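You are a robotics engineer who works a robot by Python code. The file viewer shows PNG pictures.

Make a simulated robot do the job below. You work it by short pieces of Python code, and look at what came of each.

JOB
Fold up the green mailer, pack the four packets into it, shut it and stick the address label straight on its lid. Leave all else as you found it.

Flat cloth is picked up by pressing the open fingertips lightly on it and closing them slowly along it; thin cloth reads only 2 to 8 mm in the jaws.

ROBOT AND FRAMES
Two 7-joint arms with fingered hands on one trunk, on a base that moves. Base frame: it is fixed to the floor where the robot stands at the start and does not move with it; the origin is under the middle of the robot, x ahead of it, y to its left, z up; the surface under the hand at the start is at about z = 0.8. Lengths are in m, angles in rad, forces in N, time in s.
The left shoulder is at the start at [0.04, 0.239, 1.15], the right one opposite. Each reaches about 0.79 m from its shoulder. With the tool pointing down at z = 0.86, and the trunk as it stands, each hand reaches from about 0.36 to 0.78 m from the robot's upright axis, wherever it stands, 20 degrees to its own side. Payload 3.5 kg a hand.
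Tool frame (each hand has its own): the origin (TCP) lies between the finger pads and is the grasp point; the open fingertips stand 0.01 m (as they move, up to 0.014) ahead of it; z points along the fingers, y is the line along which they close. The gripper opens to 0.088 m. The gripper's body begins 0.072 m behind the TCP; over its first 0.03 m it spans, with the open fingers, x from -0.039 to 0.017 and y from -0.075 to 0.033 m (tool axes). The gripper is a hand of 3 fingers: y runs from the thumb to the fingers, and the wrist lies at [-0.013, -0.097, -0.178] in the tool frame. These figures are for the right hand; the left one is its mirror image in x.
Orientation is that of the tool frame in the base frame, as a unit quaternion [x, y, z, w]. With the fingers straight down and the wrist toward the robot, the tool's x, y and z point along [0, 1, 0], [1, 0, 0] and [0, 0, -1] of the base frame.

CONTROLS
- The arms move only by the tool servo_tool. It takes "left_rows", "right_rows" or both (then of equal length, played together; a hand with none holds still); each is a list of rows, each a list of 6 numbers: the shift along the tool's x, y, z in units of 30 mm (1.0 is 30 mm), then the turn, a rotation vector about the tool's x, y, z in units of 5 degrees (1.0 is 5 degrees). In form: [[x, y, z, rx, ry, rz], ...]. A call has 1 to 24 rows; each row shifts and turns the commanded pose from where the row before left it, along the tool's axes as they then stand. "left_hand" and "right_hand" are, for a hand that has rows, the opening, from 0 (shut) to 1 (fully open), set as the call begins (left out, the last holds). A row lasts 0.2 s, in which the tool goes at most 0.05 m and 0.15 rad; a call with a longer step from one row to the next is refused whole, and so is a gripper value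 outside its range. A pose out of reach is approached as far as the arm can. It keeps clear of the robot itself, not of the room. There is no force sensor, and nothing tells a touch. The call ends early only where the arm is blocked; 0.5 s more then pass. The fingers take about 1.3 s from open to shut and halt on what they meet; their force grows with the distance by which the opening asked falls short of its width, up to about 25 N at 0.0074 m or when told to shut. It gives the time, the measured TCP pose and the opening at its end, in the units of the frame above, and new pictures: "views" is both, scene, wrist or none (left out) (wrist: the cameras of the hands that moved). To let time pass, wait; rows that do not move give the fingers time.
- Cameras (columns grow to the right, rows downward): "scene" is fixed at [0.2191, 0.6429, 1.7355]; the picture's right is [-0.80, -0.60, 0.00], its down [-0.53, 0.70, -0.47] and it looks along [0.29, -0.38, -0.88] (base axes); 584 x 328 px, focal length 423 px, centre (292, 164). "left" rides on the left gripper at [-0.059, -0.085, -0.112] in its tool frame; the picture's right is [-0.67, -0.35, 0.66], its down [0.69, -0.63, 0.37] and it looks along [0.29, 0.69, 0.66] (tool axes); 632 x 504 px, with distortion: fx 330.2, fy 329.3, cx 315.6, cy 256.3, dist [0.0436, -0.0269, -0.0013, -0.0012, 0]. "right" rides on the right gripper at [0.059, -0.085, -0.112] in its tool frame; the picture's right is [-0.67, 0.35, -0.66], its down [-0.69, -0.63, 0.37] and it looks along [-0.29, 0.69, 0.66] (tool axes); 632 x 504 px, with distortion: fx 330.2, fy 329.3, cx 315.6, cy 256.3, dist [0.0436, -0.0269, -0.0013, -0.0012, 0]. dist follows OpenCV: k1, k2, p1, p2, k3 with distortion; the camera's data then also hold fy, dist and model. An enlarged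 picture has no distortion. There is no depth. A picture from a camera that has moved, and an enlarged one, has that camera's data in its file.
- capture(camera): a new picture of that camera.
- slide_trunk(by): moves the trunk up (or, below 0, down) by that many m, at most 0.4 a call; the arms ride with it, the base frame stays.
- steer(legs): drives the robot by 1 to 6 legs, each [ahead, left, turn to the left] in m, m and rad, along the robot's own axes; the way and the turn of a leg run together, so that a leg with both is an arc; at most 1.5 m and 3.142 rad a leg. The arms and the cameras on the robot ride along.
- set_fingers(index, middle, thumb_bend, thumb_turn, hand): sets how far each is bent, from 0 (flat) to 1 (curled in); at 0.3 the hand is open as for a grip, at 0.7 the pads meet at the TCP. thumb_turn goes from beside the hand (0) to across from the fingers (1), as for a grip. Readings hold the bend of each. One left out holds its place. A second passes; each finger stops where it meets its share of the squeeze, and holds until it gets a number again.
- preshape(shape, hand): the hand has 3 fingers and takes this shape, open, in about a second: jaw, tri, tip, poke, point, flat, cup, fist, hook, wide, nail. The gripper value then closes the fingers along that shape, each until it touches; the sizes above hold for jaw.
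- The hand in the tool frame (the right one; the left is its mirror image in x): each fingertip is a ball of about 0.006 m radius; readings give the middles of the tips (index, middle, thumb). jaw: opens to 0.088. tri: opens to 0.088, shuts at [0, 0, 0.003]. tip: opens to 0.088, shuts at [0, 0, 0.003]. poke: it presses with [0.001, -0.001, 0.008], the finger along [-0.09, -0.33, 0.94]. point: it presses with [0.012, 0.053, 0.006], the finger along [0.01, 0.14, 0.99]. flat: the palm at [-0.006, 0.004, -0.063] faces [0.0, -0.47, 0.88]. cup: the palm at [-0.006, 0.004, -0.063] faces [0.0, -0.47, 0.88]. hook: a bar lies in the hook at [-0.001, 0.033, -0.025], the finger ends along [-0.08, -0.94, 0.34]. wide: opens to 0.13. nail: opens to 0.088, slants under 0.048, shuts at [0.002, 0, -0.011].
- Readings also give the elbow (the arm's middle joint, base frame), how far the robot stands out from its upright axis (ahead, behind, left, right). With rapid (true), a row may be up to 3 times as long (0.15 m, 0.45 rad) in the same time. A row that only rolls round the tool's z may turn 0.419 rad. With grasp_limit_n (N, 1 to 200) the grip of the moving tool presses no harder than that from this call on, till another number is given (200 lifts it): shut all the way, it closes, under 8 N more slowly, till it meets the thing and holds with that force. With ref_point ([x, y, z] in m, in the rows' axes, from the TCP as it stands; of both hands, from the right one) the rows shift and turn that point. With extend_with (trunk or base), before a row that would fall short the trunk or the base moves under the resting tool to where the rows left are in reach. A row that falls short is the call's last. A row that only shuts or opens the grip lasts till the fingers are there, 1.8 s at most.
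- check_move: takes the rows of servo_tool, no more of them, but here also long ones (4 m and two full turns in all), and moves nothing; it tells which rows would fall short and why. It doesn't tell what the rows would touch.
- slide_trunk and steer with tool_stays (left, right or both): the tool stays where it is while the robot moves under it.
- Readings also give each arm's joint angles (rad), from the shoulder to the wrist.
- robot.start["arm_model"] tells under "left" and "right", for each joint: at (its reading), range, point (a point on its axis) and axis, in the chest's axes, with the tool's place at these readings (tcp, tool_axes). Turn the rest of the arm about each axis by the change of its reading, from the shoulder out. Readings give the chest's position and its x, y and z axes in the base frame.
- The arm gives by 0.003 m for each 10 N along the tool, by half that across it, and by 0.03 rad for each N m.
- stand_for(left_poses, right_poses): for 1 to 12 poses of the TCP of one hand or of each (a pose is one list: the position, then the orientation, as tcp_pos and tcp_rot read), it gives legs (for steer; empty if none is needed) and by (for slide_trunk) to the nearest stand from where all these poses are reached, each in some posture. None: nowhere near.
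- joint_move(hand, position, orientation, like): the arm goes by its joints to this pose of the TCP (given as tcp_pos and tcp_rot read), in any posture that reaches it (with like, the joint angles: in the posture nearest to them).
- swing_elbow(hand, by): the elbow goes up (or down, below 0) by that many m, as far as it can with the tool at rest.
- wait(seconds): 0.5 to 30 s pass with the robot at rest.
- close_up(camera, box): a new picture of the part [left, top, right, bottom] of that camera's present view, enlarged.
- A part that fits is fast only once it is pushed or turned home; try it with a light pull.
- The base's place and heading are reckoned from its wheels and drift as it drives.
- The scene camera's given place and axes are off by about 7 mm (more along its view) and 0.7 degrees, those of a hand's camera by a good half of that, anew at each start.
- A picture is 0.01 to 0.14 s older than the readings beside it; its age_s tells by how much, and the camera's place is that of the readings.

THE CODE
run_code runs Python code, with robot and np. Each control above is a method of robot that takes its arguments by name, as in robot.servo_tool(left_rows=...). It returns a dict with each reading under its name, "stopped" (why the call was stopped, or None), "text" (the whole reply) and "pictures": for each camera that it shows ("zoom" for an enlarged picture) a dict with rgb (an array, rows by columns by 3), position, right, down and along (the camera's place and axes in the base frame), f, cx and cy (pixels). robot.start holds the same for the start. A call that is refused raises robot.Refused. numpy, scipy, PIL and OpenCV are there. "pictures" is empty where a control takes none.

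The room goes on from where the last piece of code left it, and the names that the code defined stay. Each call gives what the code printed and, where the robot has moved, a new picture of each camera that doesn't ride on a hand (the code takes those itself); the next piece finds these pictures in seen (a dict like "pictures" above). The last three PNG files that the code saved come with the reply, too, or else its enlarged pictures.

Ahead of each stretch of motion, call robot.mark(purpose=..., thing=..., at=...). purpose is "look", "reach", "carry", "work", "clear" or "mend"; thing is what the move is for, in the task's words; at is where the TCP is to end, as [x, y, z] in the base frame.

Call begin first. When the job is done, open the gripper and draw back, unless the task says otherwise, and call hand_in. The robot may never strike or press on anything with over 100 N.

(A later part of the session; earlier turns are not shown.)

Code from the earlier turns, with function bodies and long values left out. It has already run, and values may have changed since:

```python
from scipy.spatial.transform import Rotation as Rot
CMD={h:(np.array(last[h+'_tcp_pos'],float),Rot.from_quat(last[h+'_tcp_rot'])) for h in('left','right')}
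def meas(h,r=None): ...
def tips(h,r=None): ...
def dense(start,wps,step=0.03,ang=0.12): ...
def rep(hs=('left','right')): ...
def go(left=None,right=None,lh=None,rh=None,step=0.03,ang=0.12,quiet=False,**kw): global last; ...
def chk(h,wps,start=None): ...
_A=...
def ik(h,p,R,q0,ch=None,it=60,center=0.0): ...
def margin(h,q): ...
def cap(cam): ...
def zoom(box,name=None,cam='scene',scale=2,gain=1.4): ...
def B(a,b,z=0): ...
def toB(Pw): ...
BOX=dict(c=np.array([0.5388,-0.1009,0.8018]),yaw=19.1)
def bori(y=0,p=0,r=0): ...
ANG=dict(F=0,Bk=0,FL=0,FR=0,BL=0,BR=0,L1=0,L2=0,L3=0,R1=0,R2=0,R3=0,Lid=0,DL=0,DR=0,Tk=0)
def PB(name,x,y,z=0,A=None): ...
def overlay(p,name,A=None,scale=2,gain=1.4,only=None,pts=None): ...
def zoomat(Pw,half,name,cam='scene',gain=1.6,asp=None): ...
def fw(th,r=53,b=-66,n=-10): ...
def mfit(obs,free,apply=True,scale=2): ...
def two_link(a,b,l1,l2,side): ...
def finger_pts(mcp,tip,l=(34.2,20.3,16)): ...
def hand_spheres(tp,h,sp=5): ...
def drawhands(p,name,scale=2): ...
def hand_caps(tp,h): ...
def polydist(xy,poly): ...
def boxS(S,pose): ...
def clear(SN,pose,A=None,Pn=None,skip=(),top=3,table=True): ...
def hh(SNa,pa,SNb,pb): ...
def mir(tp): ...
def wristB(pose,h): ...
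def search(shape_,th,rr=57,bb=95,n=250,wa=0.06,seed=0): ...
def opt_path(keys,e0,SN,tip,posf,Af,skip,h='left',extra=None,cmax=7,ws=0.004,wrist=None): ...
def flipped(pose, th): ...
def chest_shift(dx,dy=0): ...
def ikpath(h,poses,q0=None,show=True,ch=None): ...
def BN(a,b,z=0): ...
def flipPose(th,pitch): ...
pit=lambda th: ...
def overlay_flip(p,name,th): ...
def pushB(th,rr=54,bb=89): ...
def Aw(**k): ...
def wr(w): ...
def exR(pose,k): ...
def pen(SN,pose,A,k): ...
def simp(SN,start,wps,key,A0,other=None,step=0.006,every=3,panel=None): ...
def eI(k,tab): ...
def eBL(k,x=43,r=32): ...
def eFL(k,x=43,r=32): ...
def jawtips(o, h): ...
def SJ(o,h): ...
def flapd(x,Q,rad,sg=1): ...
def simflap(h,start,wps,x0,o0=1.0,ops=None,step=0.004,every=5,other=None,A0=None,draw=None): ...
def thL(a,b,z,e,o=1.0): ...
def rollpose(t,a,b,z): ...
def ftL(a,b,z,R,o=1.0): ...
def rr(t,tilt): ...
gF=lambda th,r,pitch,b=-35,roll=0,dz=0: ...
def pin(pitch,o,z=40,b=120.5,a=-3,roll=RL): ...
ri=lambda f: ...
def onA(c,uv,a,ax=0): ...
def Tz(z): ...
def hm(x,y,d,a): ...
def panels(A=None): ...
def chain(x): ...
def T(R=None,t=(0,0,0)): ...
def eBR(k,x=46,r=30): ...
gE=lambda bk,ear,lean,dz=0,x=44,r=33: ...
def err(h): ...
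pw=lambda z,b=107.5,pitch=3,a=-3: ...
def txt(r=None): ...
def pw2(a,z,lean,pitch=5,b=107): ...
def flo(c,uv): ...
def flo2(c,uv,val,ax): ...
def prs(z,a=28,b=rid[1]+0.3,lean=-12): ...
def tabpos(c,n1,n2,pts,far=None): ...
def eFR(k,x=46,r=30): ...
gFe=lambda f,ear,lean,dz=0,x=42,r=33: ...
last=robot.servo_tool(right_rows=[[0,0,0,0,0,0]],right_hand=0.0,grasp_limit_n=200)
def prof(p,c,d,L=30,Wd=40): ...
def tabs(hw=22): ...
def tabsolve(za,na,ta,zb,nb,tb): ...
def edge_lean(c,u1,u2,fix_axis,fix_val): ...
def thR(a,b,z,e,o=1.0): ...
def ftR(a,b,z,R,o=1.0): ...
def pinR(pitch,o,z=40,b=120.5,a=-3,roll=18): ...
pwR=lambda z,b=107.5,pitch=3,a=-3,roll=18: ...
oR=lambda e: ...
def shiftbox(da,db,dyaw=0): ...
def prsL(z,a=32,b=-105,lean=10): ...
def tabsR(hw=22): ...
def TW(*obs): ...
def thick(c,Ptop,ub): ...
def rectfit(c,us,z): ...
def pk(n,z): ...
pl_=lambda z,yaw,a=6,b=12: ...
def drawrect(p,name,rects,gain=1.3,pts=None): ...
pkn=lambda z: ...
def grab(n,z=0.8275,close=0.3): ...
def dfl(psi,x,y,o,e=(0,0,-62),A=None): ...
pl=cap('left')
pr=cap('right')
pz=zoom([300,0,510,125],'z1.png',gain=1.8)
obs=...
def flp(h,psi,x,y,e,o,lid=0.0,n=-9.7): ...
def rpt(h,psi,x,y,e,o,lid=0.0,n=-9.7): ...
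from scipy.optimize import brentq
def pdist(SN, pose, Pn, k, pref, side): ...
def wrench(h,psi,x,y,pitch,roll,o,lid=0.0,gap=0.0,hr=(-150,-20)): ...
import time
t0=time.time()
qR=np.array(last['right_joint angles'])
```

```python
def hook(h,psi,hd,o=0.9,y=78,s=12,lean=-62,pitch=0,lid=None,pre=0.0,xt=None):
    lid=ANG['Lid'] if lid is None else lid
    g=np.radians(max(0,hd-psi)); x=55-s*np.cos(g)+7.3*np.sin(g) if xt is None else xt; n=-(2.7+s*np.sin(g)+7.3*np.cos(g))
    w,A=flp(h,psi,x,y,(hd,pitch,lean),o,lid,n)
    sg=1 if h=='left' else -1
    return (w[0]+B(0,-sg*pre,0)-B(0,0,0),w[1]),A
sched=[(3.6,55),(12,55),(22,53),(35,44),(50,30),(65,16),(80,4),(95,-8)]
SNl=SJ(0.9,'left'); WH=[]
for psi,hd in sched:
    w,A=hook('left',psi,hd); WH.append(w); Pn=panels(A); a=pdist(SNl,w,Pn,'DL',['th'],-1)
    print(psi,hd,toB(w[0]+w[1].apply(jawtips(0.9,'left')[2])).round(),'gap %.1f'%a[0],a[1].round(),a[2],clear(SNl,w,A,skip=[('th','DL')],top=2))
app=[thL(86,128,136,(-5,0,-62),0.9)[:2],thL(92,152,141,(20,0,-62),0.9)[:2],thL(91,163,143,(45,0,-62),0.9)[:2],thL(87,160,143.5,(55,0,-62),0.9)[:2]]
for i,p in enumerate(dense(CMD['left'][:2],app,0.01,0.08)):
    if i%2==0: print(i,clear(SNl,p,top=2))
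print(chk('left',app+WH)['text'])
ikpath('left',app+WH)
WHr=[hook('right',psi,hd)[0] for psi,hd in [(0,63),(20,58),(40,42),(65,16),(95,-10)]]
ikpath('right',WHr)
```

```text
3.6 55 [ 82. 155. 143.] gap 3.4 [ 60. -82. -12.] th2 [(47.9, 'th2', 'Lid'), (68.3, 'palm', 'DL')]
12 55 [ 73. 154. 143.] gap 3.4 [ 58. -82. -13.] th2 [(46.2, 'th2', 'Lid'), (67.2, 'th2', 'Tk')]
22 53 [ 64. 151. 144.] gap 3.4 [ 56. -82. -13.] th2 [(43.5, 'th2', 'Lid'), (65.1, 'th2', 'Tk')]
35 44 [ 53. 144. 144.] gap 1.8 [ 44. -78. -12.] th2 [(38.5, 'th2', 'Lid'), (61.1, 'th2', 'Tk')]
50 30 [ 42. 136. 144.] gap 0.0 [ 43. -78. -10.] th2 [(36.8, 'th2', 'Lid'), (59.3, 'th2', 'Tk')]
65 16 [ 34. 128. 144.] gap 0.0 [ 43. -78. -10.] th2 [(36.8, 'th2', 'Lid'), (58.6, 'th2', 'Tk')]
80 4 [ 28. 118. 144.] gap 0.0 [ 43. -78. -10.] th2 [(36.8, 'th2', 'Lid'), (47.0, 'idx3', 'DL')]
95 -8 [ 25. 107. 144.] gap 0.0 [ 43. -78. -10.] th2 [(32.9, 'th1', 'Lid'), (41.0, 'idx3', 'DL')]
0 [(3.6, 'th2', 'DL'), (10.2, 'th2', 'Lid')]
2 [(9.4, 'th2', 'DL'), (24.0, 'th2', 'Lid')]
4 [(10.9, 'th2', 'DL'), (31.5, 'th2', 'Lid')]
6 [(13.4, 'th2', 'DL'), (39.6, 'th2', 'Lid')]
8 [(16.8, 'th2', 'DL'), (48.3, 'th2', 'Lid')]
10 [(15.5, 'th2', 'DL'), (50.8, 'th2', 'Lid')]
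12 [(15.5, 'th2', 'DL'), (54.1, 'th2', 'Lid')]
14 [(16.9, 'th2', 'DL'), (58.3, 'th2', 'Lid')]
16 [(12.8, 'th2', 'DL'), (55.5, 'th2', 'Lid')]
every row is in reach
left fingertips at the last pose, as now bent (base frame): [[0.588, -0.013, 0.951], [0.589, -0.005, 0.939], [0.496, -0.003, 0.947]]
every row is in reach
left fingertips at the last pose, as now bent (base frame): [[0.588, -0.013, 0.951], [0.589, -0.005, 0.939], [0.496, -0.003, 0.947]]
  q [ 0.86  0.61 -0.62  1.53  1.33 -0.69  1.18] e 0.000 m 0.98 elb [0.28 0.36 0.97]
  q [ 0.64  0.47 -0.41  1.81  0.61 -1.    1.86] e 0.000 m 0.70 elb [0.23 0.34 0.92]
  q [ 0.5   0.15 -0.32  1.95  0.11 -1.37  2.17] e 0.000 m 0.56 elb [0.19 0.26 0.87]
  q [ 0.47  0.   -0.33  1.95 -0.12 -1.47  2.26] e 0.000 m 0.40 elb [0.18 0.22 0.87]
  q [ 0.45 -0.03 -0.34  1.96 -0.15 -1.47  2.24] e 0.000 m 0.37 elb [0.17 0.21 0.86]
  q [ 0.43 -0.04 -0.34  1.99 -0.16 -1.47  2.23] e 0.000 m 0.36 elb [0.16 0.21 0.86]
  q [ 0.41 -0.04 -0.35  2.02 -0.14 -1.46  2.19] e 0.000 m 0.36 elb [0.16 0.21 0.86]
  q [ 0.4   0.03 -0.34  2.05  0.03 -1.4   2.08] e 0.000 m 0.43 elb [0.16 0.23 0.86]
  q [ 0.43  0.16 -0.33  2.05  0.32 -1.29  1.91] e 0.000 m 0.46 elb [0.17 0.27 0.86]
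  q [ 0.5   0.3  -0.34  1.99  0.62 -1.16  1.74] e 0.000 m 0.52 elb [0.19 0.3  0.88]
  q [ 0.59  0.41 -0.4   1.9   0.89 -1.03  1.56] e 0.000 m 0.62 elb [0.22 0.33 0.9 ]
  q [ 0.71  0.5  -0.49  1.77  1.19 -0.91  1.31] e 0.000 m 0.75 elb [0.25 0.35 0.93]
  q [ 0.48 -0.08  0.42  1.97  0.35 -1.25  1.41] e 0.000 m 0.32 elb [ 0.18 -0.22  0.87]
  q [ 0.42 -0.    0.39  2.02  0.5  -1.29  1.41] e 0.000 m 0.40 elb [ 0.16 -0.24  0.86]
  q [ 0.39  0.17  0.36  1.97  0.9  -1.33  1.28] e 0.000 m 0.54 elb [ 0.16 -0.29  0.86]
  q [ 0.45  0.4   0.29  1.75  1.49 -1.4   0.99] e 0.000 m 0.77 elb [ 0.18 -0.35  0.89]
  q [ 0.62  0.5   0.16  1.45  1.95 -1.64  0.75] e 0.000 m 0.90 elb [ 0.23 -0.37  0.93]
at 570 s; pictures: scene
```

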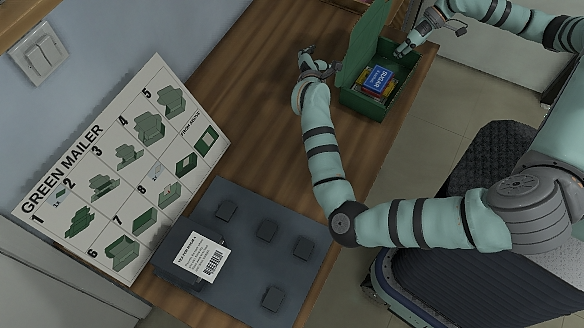

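```python
def hook2(h,psi,hd,o=0.62,y=78,s=12,lean=-62,pitch=0,lid=None,gap=0.0,off=6):
    lid=ANG['Lid'] if lid is None else lid; fl='DL' if h=='left' else 'DR'; sg=1 if h=='left' else -1
    g=np.radians(max(0,hd-off-psi)); x=55-s*np.cos(g)+7.3*np.sin(g); n=-(2.7+s*np.sin(g)+7.3*np.cos(g))
    w,A=flp(h,psi,x,y,(hd,pitch,lean),o,lid,n); Pn=panels(A); na=np.radians(max(psi,hd-off))
    u=B(-np.cos(na),-sg*np.sin(na),0)-B(0,0,0); p=w[0]
    for _ in range(3):
        d=pdist(SJ(o,h),(p,w[1]),Pn,fl,['th'],-1)[0]; p=p+u*(d-gap)
    return (p,w[1]),A
sched=[(3.6,58),(12,58),(22,56),(35,48),(50,34),(65,18),(80,4),(95,-8)]
SNl=SJ(0.62,'left'); WH=[]
for psi,hd in sched:
    w,A=hook2('left',psi,hd,gap=-1.0); WH.append(w); Pn=panels(A); a=pdist(SNl,w,Pn,'DL',['th'],-1)
    print(psi,hd,toB(w[0]+w[1].apply(jawtips(0.62,'left')[2])).round(),'gap %.1f'%a[0],a[1].round(),a[2],clear(SNl,w,A,skip=[('th','DL')],top=2))
wpre=hook2('left',3.6,58,gap=5)[0]
app=[thL(82,128,136,(-5,0,-62),0.62)[:2],thL(88,152,141,(20,0,-62),0.62)[:2],thL(88,161,143,(45,0,-62),0.62)[:2],wpre]
print(min(clear(SJ(0.9,'left'),p,top=1)[0] for p in dense(CMD['left'][:2],app[:1],0.005,0.08)),[clear(SNl,p,top=1)[0][0] for p in dense(app[0],app[1:],0.01,0.08)])
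```

```text
3.6 58 [ 81. 153. 143.] gap -1.0 [ 59. -84.  -7.] th2 [(45.8, 'th2', 'Lid'), (60.0, 'palm', 'DL')]
12 58 [ 73. 152. 143.] gap -1.0 [ 58. -84.  -8.] th2 [(44.3, 'th2', 'Lid'), (60.4, 'palm', 'DL')]
22 56 [ 63. 149. 144.] gap -1.0 [ 57. -84.  -9.] th2 [(41.7, 'th2', 'Lid'), (60.6, 'palm', 'DL')]
35 48 [ 51. 142. 144.] gap -1.0 [ 55. -84.  -9.] th2 [(37.6, 'th2', 'Lid'), (60.4, 'th2', 'Tk')]
50 34 [ 41. 135. 144.] gap -1.0 [ 43. -78.  -9.] th2 [(36.6, 'th2', 'Lid'), (59.1, 'th2', 'Tk')]
65 18 [ 33. 127. 144.] gap -1.0 [ 43. -78.  -9.] th2 [(36.6, 'th2', 'Lid'), (44.2, 'idx3', 'DL')]
80 4 [ 27. 117. 144.] gap -1.0 [ 43. -78.  -9.] th2 [(23.4, 'idx3', 'Lid'), (23.8, 'idx3', 'DL')]
95 -8 [ 25. 106. 144.] gap -1.0 [ 43. -78.  -9.] th2 [(13.3, 'idx3', 'Lid'), (17.1, 'idx3', 'DL')]
(-6.2, 'th2', 'DL') [6.2, 7.2, 7.6, 8.4, 10.2, 11.9, 11.3, 11.0, 10.9, 11.1, 11.5, 12.3, 9.9, 7.3, 5.0]
at 570 s; pictures: none, as the robot has not moved
```

```python
app=[thL(89,130,136,(-3,0,-62),0.62)[:2],thL(90,152,141,(20,0,-62),0.62)[:2],thL(89,161,143,(45,0,-62),0.62)[:2],wpre]
robot.mark(purpose='mend',thing="green mailer's left lid flap",at=[float(v) for v in wpre[0]])
go(left=app,lh=0.62*88/130,step=0.022,ang=0.14)
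print(toB(tips('left')).round(1), toB(wpre[0]+wpre[1].apply(jawtips(0.62,'left'))).round(1))
pz=zoom([300,0,510,125],gain=1.8); overlay(pz,'z2.png',gain=1.8)
pl=cap('left'); overlay(pl,'l.png')
```

```text
left tcp [0.5661 0.0837 0.9478] err mm [ 1.4 -0.3  0.1] ang [-0.2 -0.1  0.5] w 0.0546 bend [0.45, 0.45, 0.45, 0.99]
[[121.8 213.6 149.5]
 [116.  216.6 136. ]
 [ 84.6 157.9 144.6]] [[122.3 212.9 148.3]
 [117.4 216.2 134.9]
 [ 84.4 157.7 143.3]]
at 573 s; pictures: scene, z2.png, l.png
```

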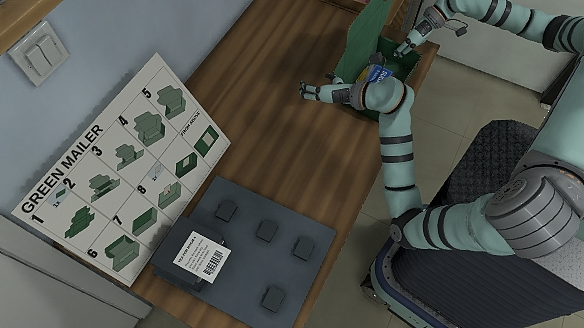

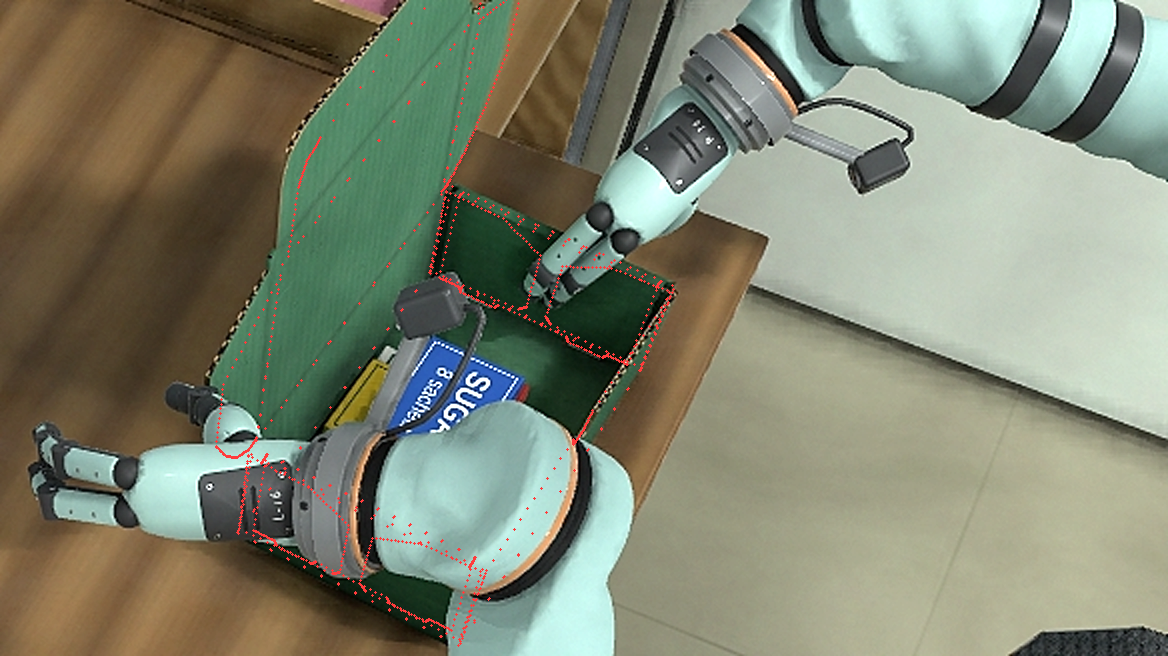

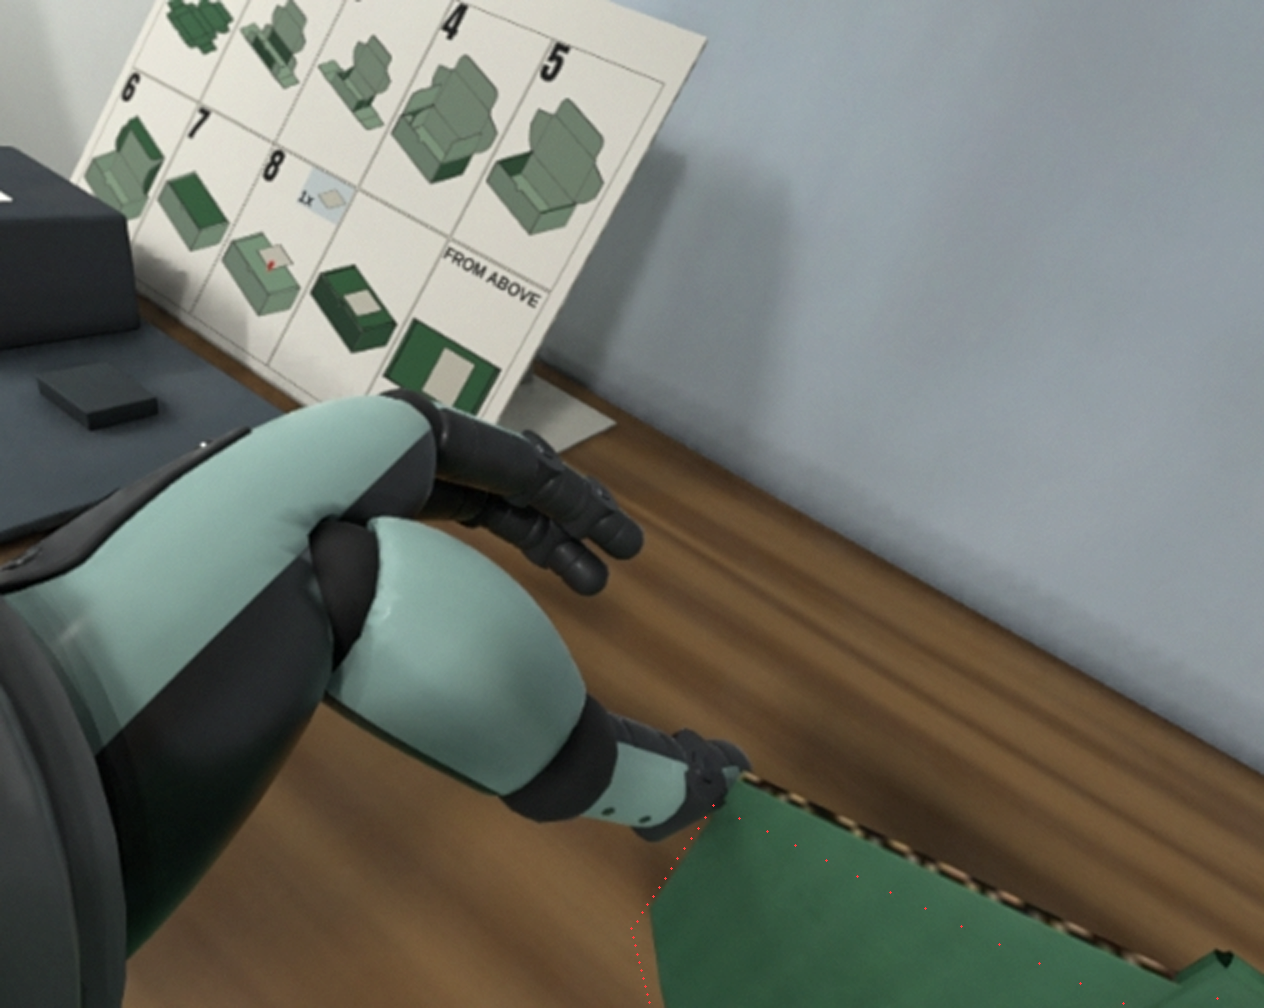

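```python
mfit([(pl,'DL',(55,-97,0),(741,779)),(pl,'DL',(55,-53.6,0),(651,907)),(pl,'DL',(0,-116,0),(1175,982)),(pz,'DL',(55,-97,-1.3),(208,379)),(pz,'Lid',(123.5,100.5,-1.3),(272,255))],['Lid','DL'])
overlay(pl,'l.png')
print(pdist(SNl,meas('left'),panels(),'DL',['th'],-1))
zoomat(tips('left')[2],70,'z1.png','left',gain=1.5)
```

```text
{'Lid': -1.6, 'DL': 0.3} res mm 1.7
(np.float64(1.6849416110125928), array([ 61.4452, -82.5979,  -8.9601]), np.str_('th2'))
at 573 s; pictures: l.png, z1.png
```

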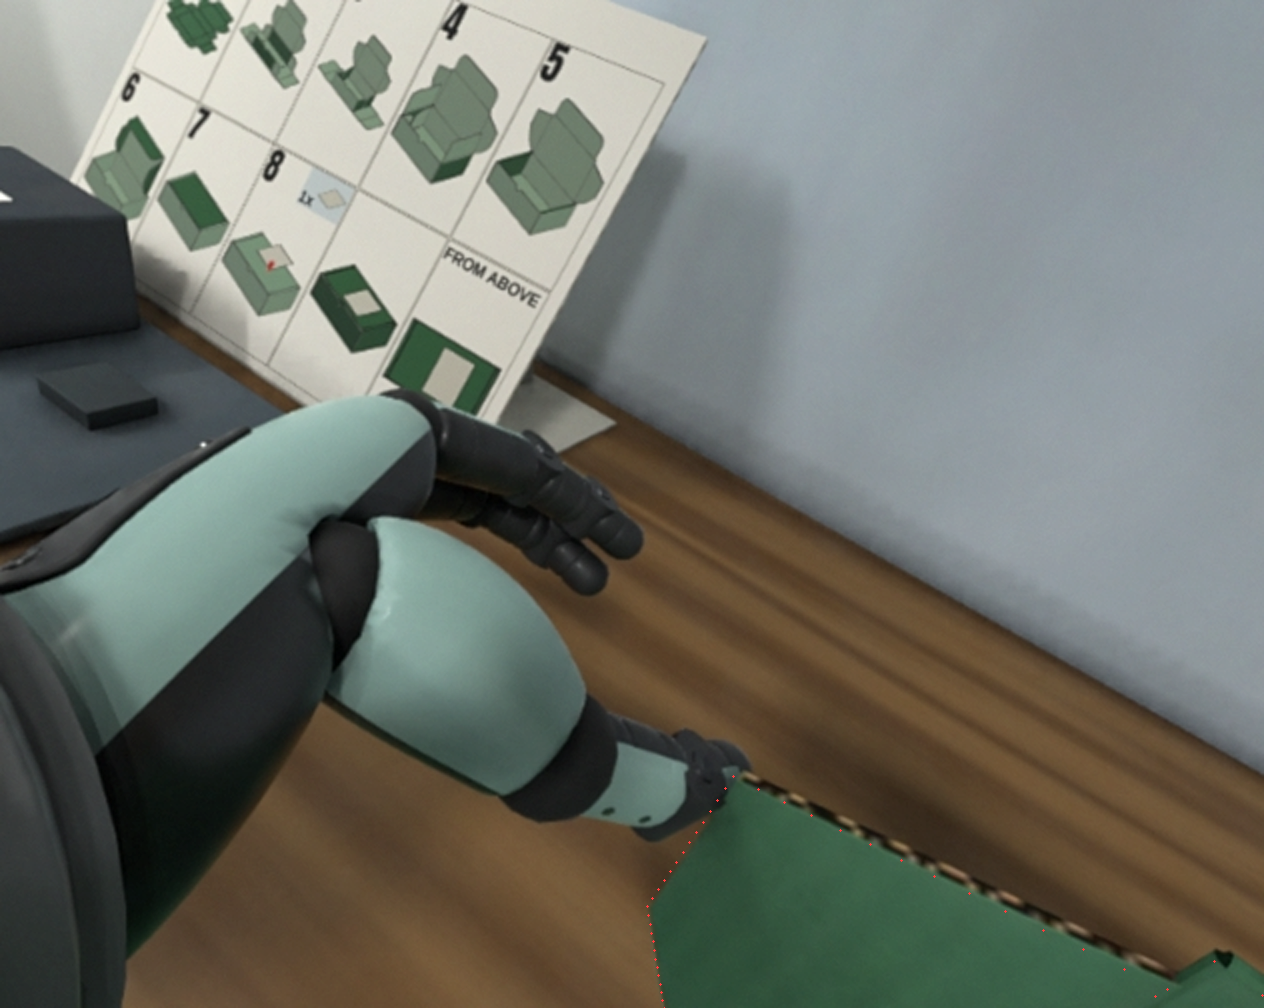

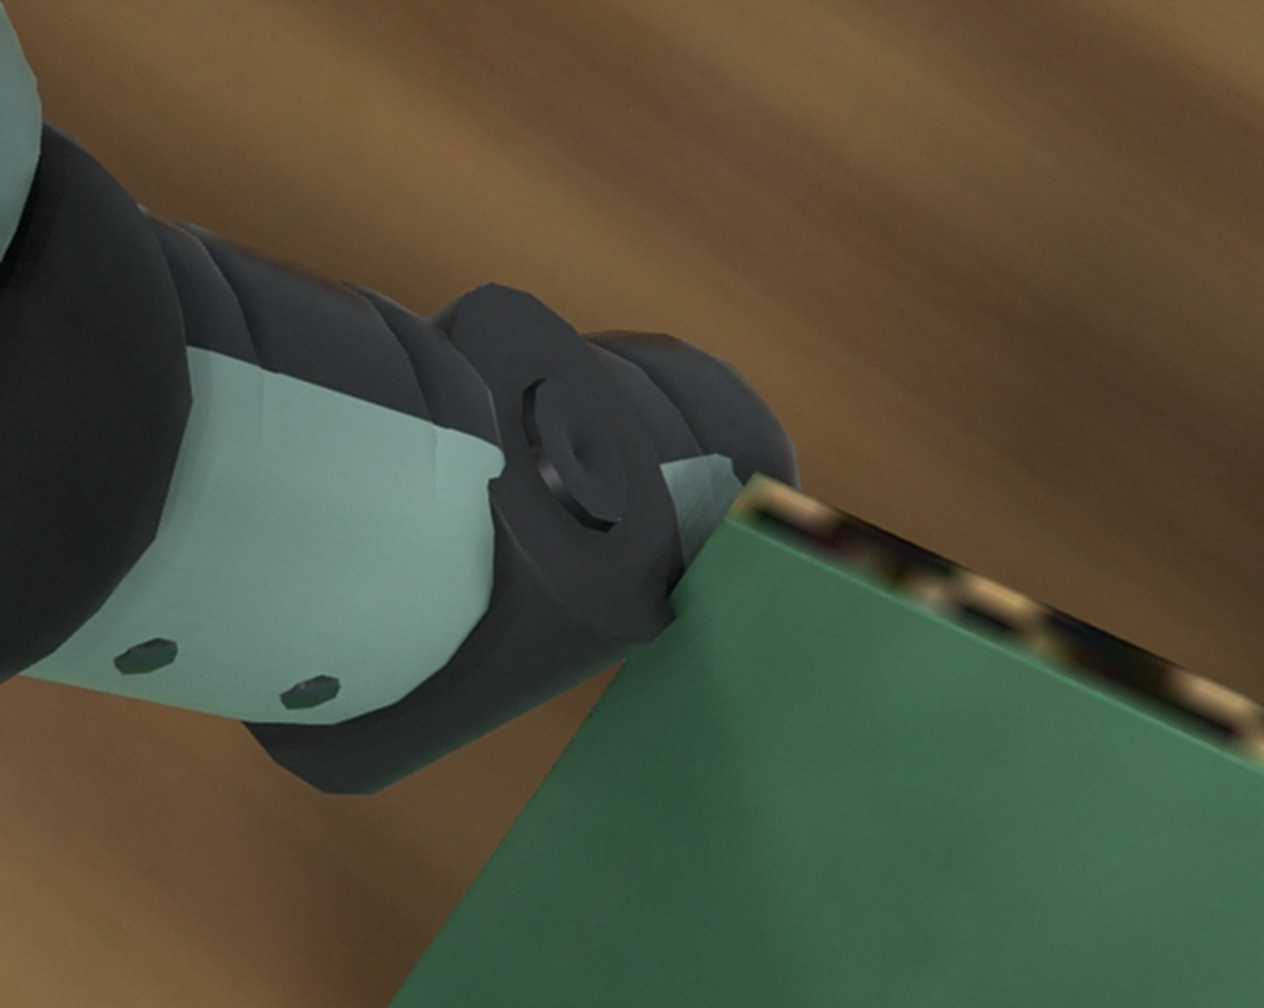

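```python
W2=[hook2('left',psi,hd,gap=-1.5,s=13,lid=-1)[0] for psi,hd in [(4,57),(12,56),(22,54),(35,48)]]
robot.mark(purpose='work',thing="green mailer's left lid flap",at=[float(v) for v in W2[-1][0]])
go(left=W2,step=0.005)
print(toB(tips('left')).round(1))
pz=zoom([300,0,510,125],gain=1.8); overlay(pz,'z2.png',Aw(DL=35),gain=1.8)
pl=cap('left'); overlay(pl,'l.png',Aw(DL=35))
pr=cap('right'); overlay(pr,'r.png',Aw(DL=35))
```

```text
left tcp [0.5422 0.0629 0.9497] err mm [1.5 0.3 1.3] ang [-0.1  0.1  0.1] w 0.056 bend [0.45, 0.45, 0.43, 1.0]
[[100.8 190.2 151.4]
 [ 95.6 194.2 137.9]
 [ 52.  141.5 145.7]]
at 575 s; pictures: scene, z2.png, l.png, r.png
```

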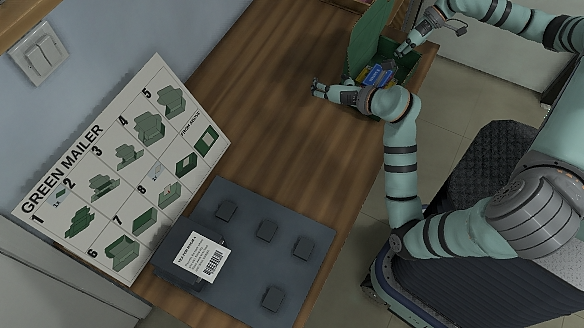

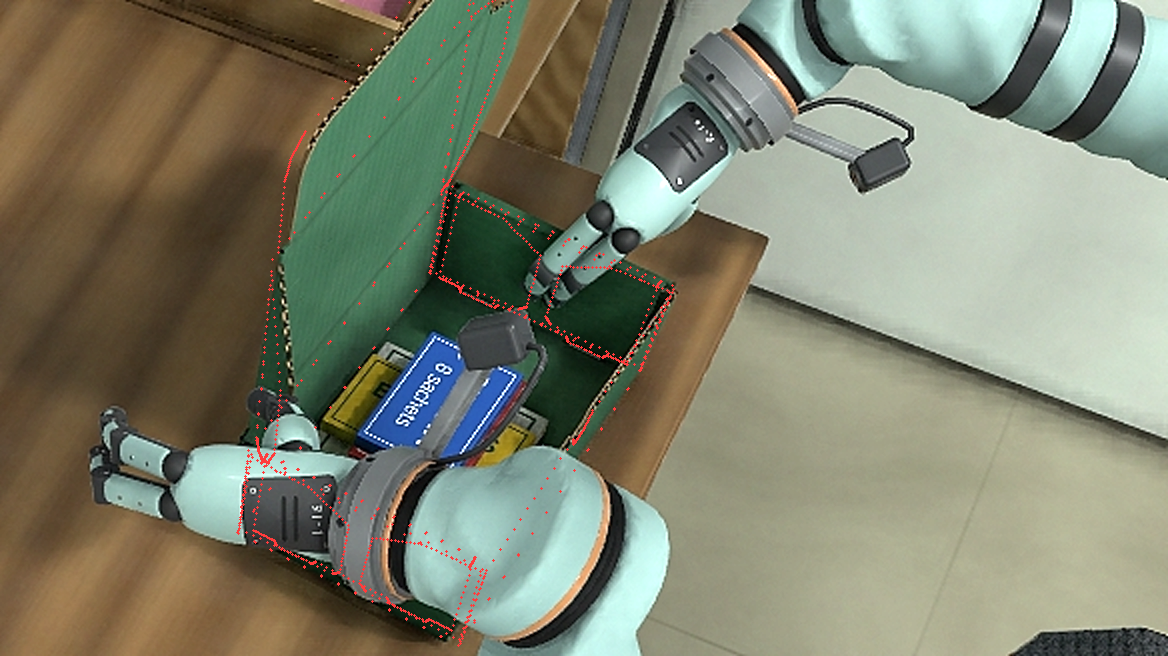

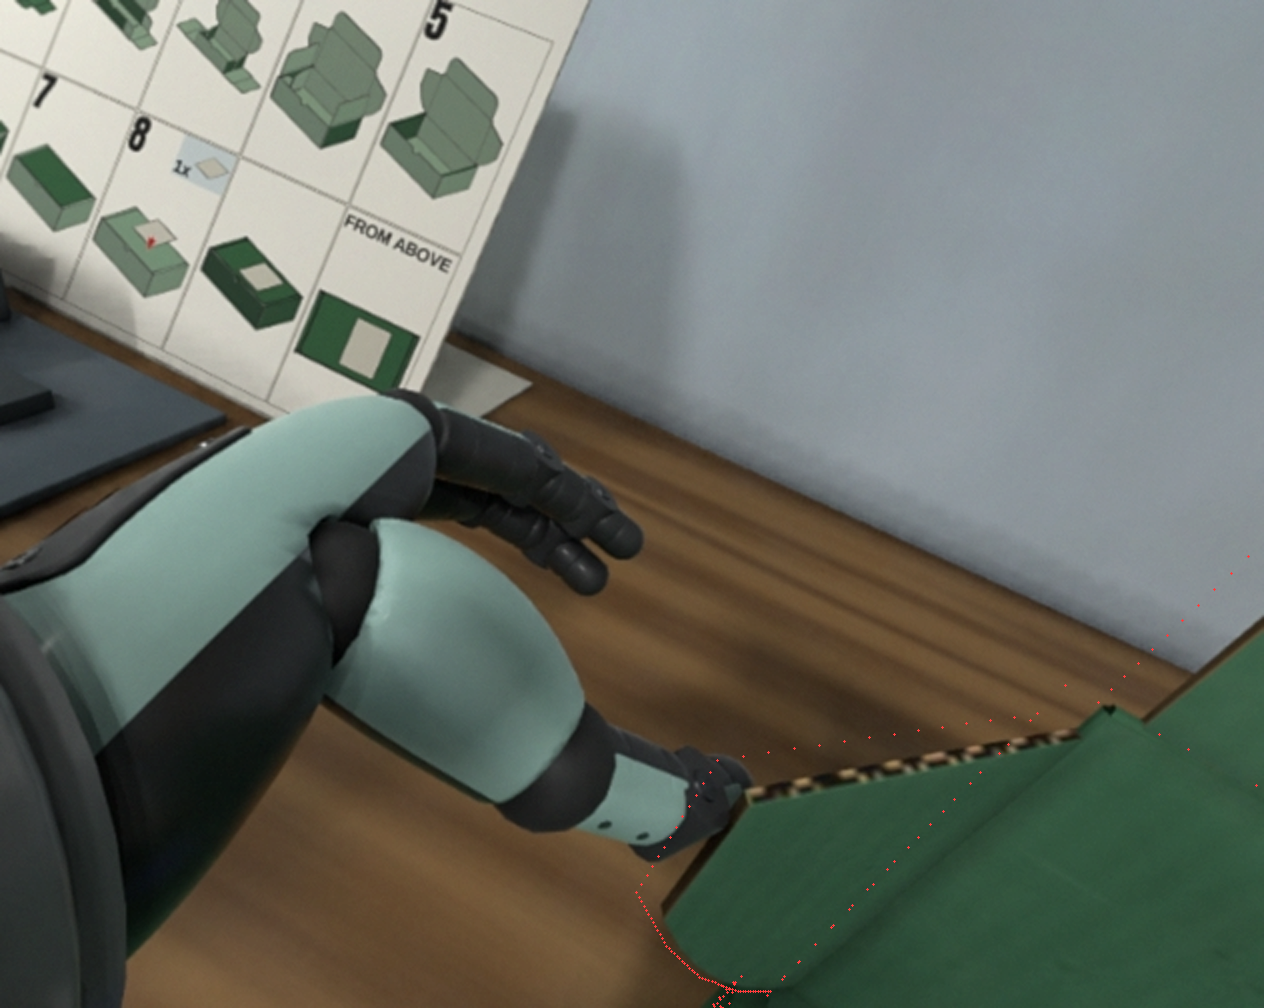

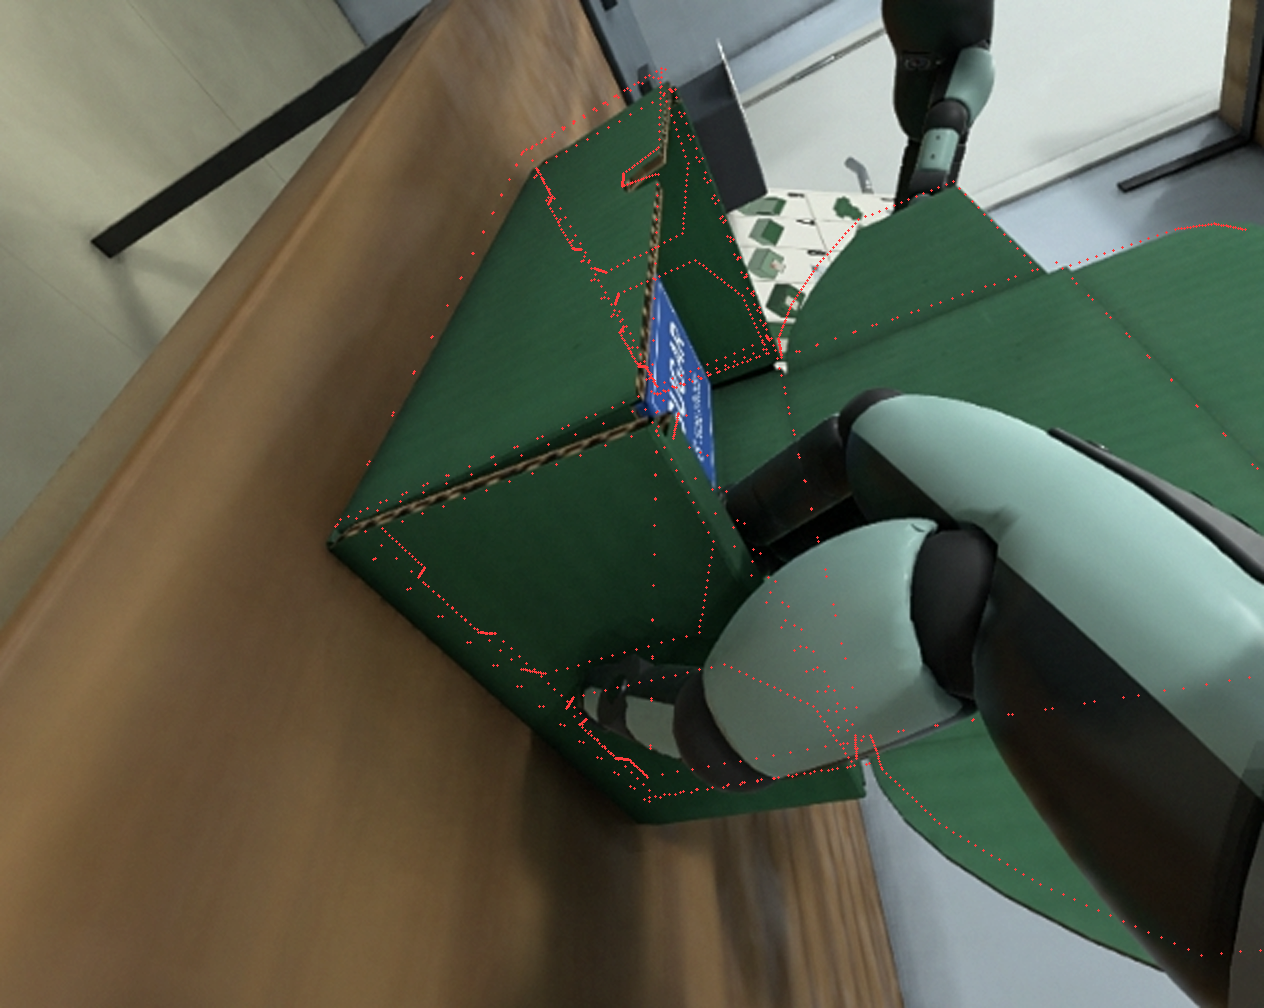

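```python
ANG['DL']=40
mfit([(pl,'DL',(55,-97,0),(751,803)),(pl,'DL',(55,-53.6,0),(667,912)),(pl,'DL',(0,-116,0),(1076,740)),(pr,'DL',(55,-97,0),(958,186)),(pr,'Lid',(123.5,100.5,0),(1069,268)),(pr,'F',(63.7,-108.3,-1.3),(672,85)),
 (pz,'Lid',(123.5,100.5,-1.3),(281,252)),(pz,'F',(63.7,108.3,-1.3),(671,292)),(pz,'L1',(0,65,-1.35),(449,641))],['x','y','yaw','Lid','DL'])
print(BOX,toB(tips('left')).round(1)); print(pdist(SNl,meas('left'),panels(),'DL',['th'],-1)); rep()
overlay(pz,'z2.png',gain=1.8); overlay(pl,'l.png')
```

```text
{'x': 4.1, 'y': -4.1, 'yaw': -1.7, 'Lid': 2.3, 'DL': 39.0} res mm 3.1
{'c': array([ 0.4832, -0.1148,  0.8018]), 'yaw': 2.223574760211031} [[ 91.1 197.4 151.4]
 [ 85.7 201.3 137.9]
 [ 43.8 147.2 145.7]]
(np.float64(4.336158642223313), array([ 55.3923, -84.2001, -14.3295]), np.str_('th2'))
left tcp [0.5422 0.0629 0.9497] err mm [1.5 0.3 1.3] ang [-0.1  0.1  0.1] w 0.056 bend [0.45, 0.45, 0.43, 1.0]
right tcp [ 0.4776 -0.2203  0.8336] err mm [ 1.1 -0.2  2.2] ang [-0.1  0.1  0. ] w 0.0086 bend [0.71, 0.69, 0.66, 1.0]
at 575 s; pictures: z2.png, l.png
```

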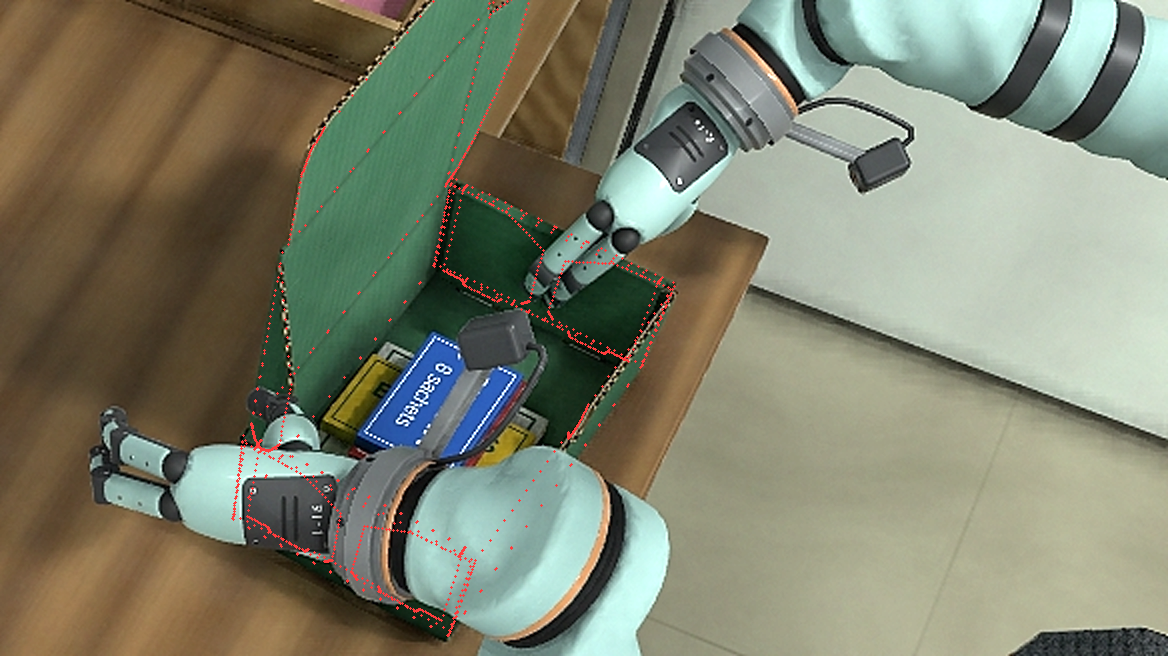

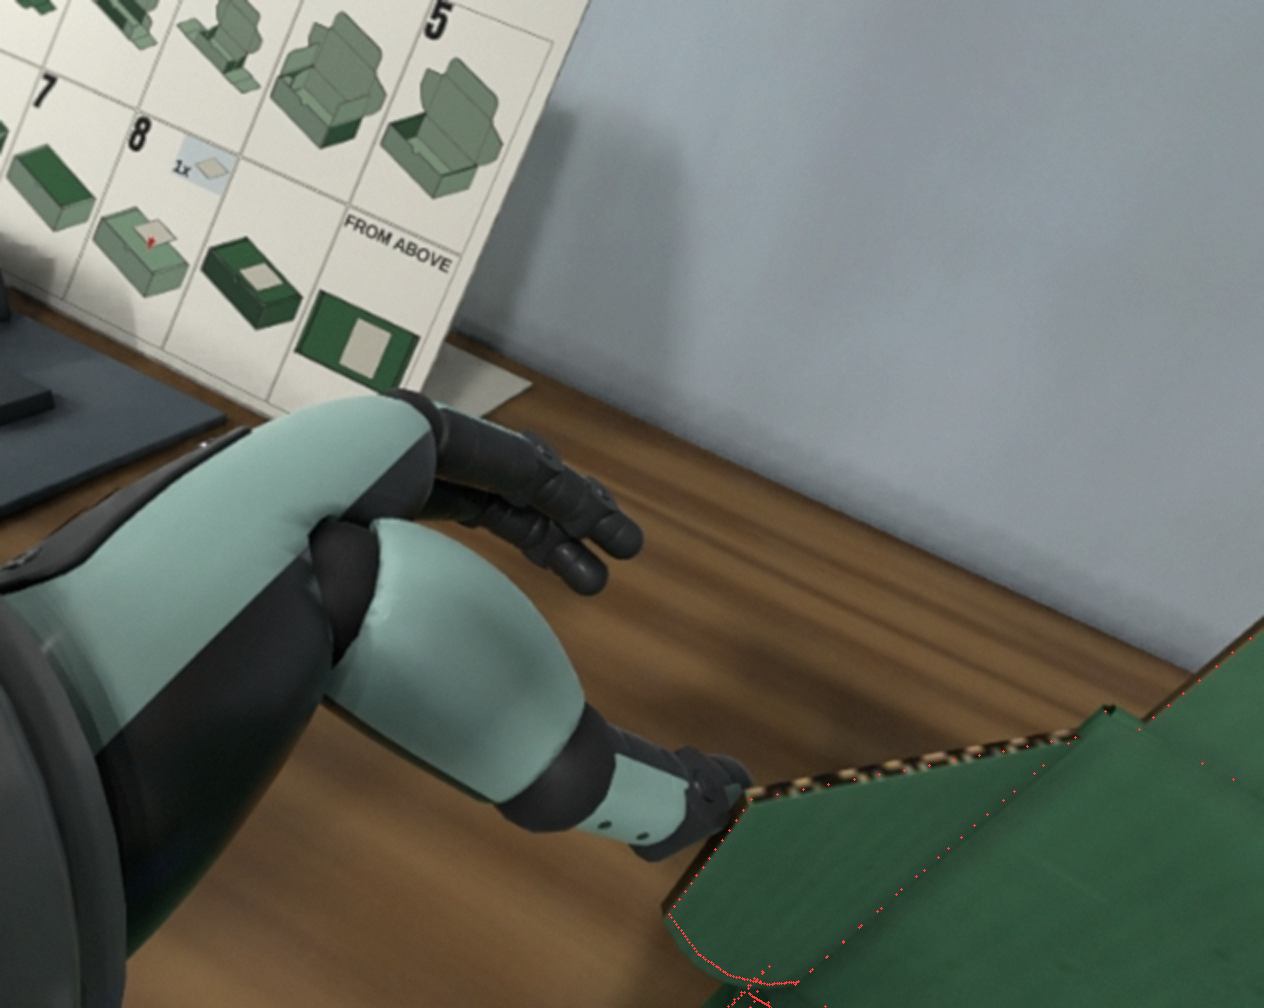

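```python
print(_A['left']['rg'].round(2))
def rotb(phi): return Rot.from_rotvec(-np.radians(phi)*(B(0,1000,0)-B(0,0,0)))
print(rotb(90).apply([0,0,1]).round(2))
def sideR(phi,incl=15,hd=0):
    # tool z along -b, tilted down by incl; tool y rolled by phi from +a toward up
    return Rot.from_euler('z',hd,degrees=True)*Rot.from_rotvec(np.radians(incl)*(B(1000,0,0)-B(0,0,0)))*rotb(phi)*bori(0,0,-90)
print(sideR(90).as_matrix().round(2))
for hd in (0,20):
  print('hd',hd)
  ikpath('left',[(B(67-40*np.sin(np.radians(max(0,p))),78,188+40*np.cos(np.radians(max(0,p)))),sideR(p,15,hd)) for p in (0,30,60,90,120,150)])
  ikpath('left',[(B(60,78,210),sideR(p,15,hd)) for p in (0,-40,-80,-110)])
```

```text
[[-1.15  2.97]
 [-0.4   2.57]
 [-2.57  2.57]
 [ 0.03  2.51]
 [-2.86  2.86]
 [-2.86  2.86]
 [-3.    3.  ]]
[-1.   -0.04  0.  ]
[[ 1.    0.01  0.04]
 [ 0.04 -0.26 -0.97]
 [ 0.    0.97 -0.26]]
hd 0
  q [ 0.82  0.55 -0.58  1.86  0.92 -0.75  1.78] e 0.000 m 0.65 elb [0.28 0.35 0.96]
  q [ 0.82  0.67 -0.76  1.81  0.8  -0.13  1.22] e 0.000 m 0.70 elb [0.27 0.38 0.97]
  q [ 0.97  0.75 -1.04  1.64  0.47  0.52  0.9 ] e 0.000 m 0.88 elb [0.29 0.38 1.01]
  q [ 1.05  0.67 -1.13  1.36  0.03  1.04  0.62] e 0.000 m 1.07 elb [0.31 0.35 1.01]
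  q [ 1.16  0.54 -1.16  1.02 -0.39  1.53  0.21] e 0.000 m 0.94 elb [0.34 0.31 1.03]
  q [ 1.31  0.4  -1.22  0.64 -0.78  1.97 -0.36] e 0.000 m 0.61 elb [0.36 0.25 1.05]
  q [ 0.8   0.57 -0.62  1.87  0.86 -0.7   1.8 ] e 0.000 m 0.64 elb [0.27 0.35 0.96]
  q [ 0.92  0.5  -0.54  1.84  1.26 -1.37  2.48] e 0.000 m 0.52 elb [0.3  0.33 0.98]
  q [ 1.22  0.63 -0.76  1.61  1.87 -1.5   2.98] e 0.000 m 0.02 elb [0.34 0.33 1.06]
  q [ 1.58  0.74 -1.28  1.35  2.57 -1.33  2.97] e 0.000 m 0.03 elb [0.36 0.33 1.16]
hd 20
  q [ 0.67  0.26 -0.49  2.    0.41 -1.14  2.14] e 0.000 m 0.51 elb [0.24 0.28 0.9 ]
  q [ 0.61  0.41 -0.6   1.99  0.04 -0.6   1.83] e 0.000 m 0.53 elb [0.22 0.32 0.9 ]
  q [ 0.57  0.45 -0.61  1.86 -0.37 -0.02  1.55] e 0.000 m 0.66 elb [0.21 0.34 0.9 ]
  q [ 0.59  0.42 -0.54  1.66 -0.69  0.55  1.15] e 0.000 m 0.82 elb [0.22 0.33 0.9 ]
  q [ 0.72  0.43 -0.55  1.43 -0.88  1.    0.68] e 0.000 m 0.84 elb [0.25 0.32 0.93]
  q [ 0.91  0.47 -0.65  1.24 -1.06  1.31  0.23] e 0.000 m 0.87 elb [0.3  0.32 0.97]
  q [ 0.63  0.28 -0.52  2.01  0.35 -1.09  2.15] e 0.000 m 0.51 elb [0.23 0.28 0.9 ]
  q [ 0.7  -0.06 -0.24  1.97  0.76 -1.85  2.59] e 0.000 m 0.34 elb [0.23 0.19 0.9 ]
  q [ 0.9  -0.4   0.24  1.75  1.01 -2.4   3.  ] e 0.024 m 0.00 elb [0.24 0.09 0.95]
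  q [ 2.34 -0.4   2.57  1.53 -0.56 -1.99  2.2 ] e 0.018 m 0.00 elb [0.27 0.01 1.24]
at 575 s; pictures: none, as the robot has not moved
```

```python
BOX['c'][1]+=0.002; BOX['c'][0]-=0.0005
W3=[hook2('left',psi,hd,gap=g,y=y,lid=1)[0] for psi,hd,g,y in [(50,35,1.5,78),(65,19,0.5,76.5),(80,5,0,75.5),(93,-5,0,75)]]
print([toB(w[0]+w[1].apply(jawtips(0.62,'left')[2])).round() for w in W3], toB(tips('left')[2]).round())
robot.mark(purpose='work',thing="green mailer's left lid flap",at=[float(v) for v in W3[-1][0]])
go(left=W3,step=0.012,ang=0.10)
print(toB(tips('left')).round(1)); rep(['right'])
pz=zoom([300,0,510,125],gain=1.8); overlay(pz,'z2.png',Aw(DL=93),gain=1.8)
pl=cap('left'); overlay(pl,'l.png',Aw(DL=93))
pr=cap('right'); overlay(pr,'r.png',Aw(DL=93))
```

```text
[array([ 42., 137., 144.]), array([ 33., 128., 142.]), array([ 27., 118., 141.]), array([ 24., 108., 141.])] [ 44. 145. 146.]
left tcp [0.5386 0.     0.9462] err mm [2.  1.3 1. ] ang [-0.1 -0.   0.1] w 0.0563 bend [0.45, 0.45, 0.43, 0.99]
[[ 92.8 102.7 148. ]
 [ 93.  109.3 134.5]
 [ 24.6 112.4 142.2]]
right tcp [ 0.4768 -0.2189  0.8335] err mm [0.3 1.2 2.1] ang [-0.2  0.1 -0. ] w 0.0086 bend [0.71, 0.68, 0.66, 1.0]
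at 578 s; pictures: scene, z2.png, l.png, r.png
```

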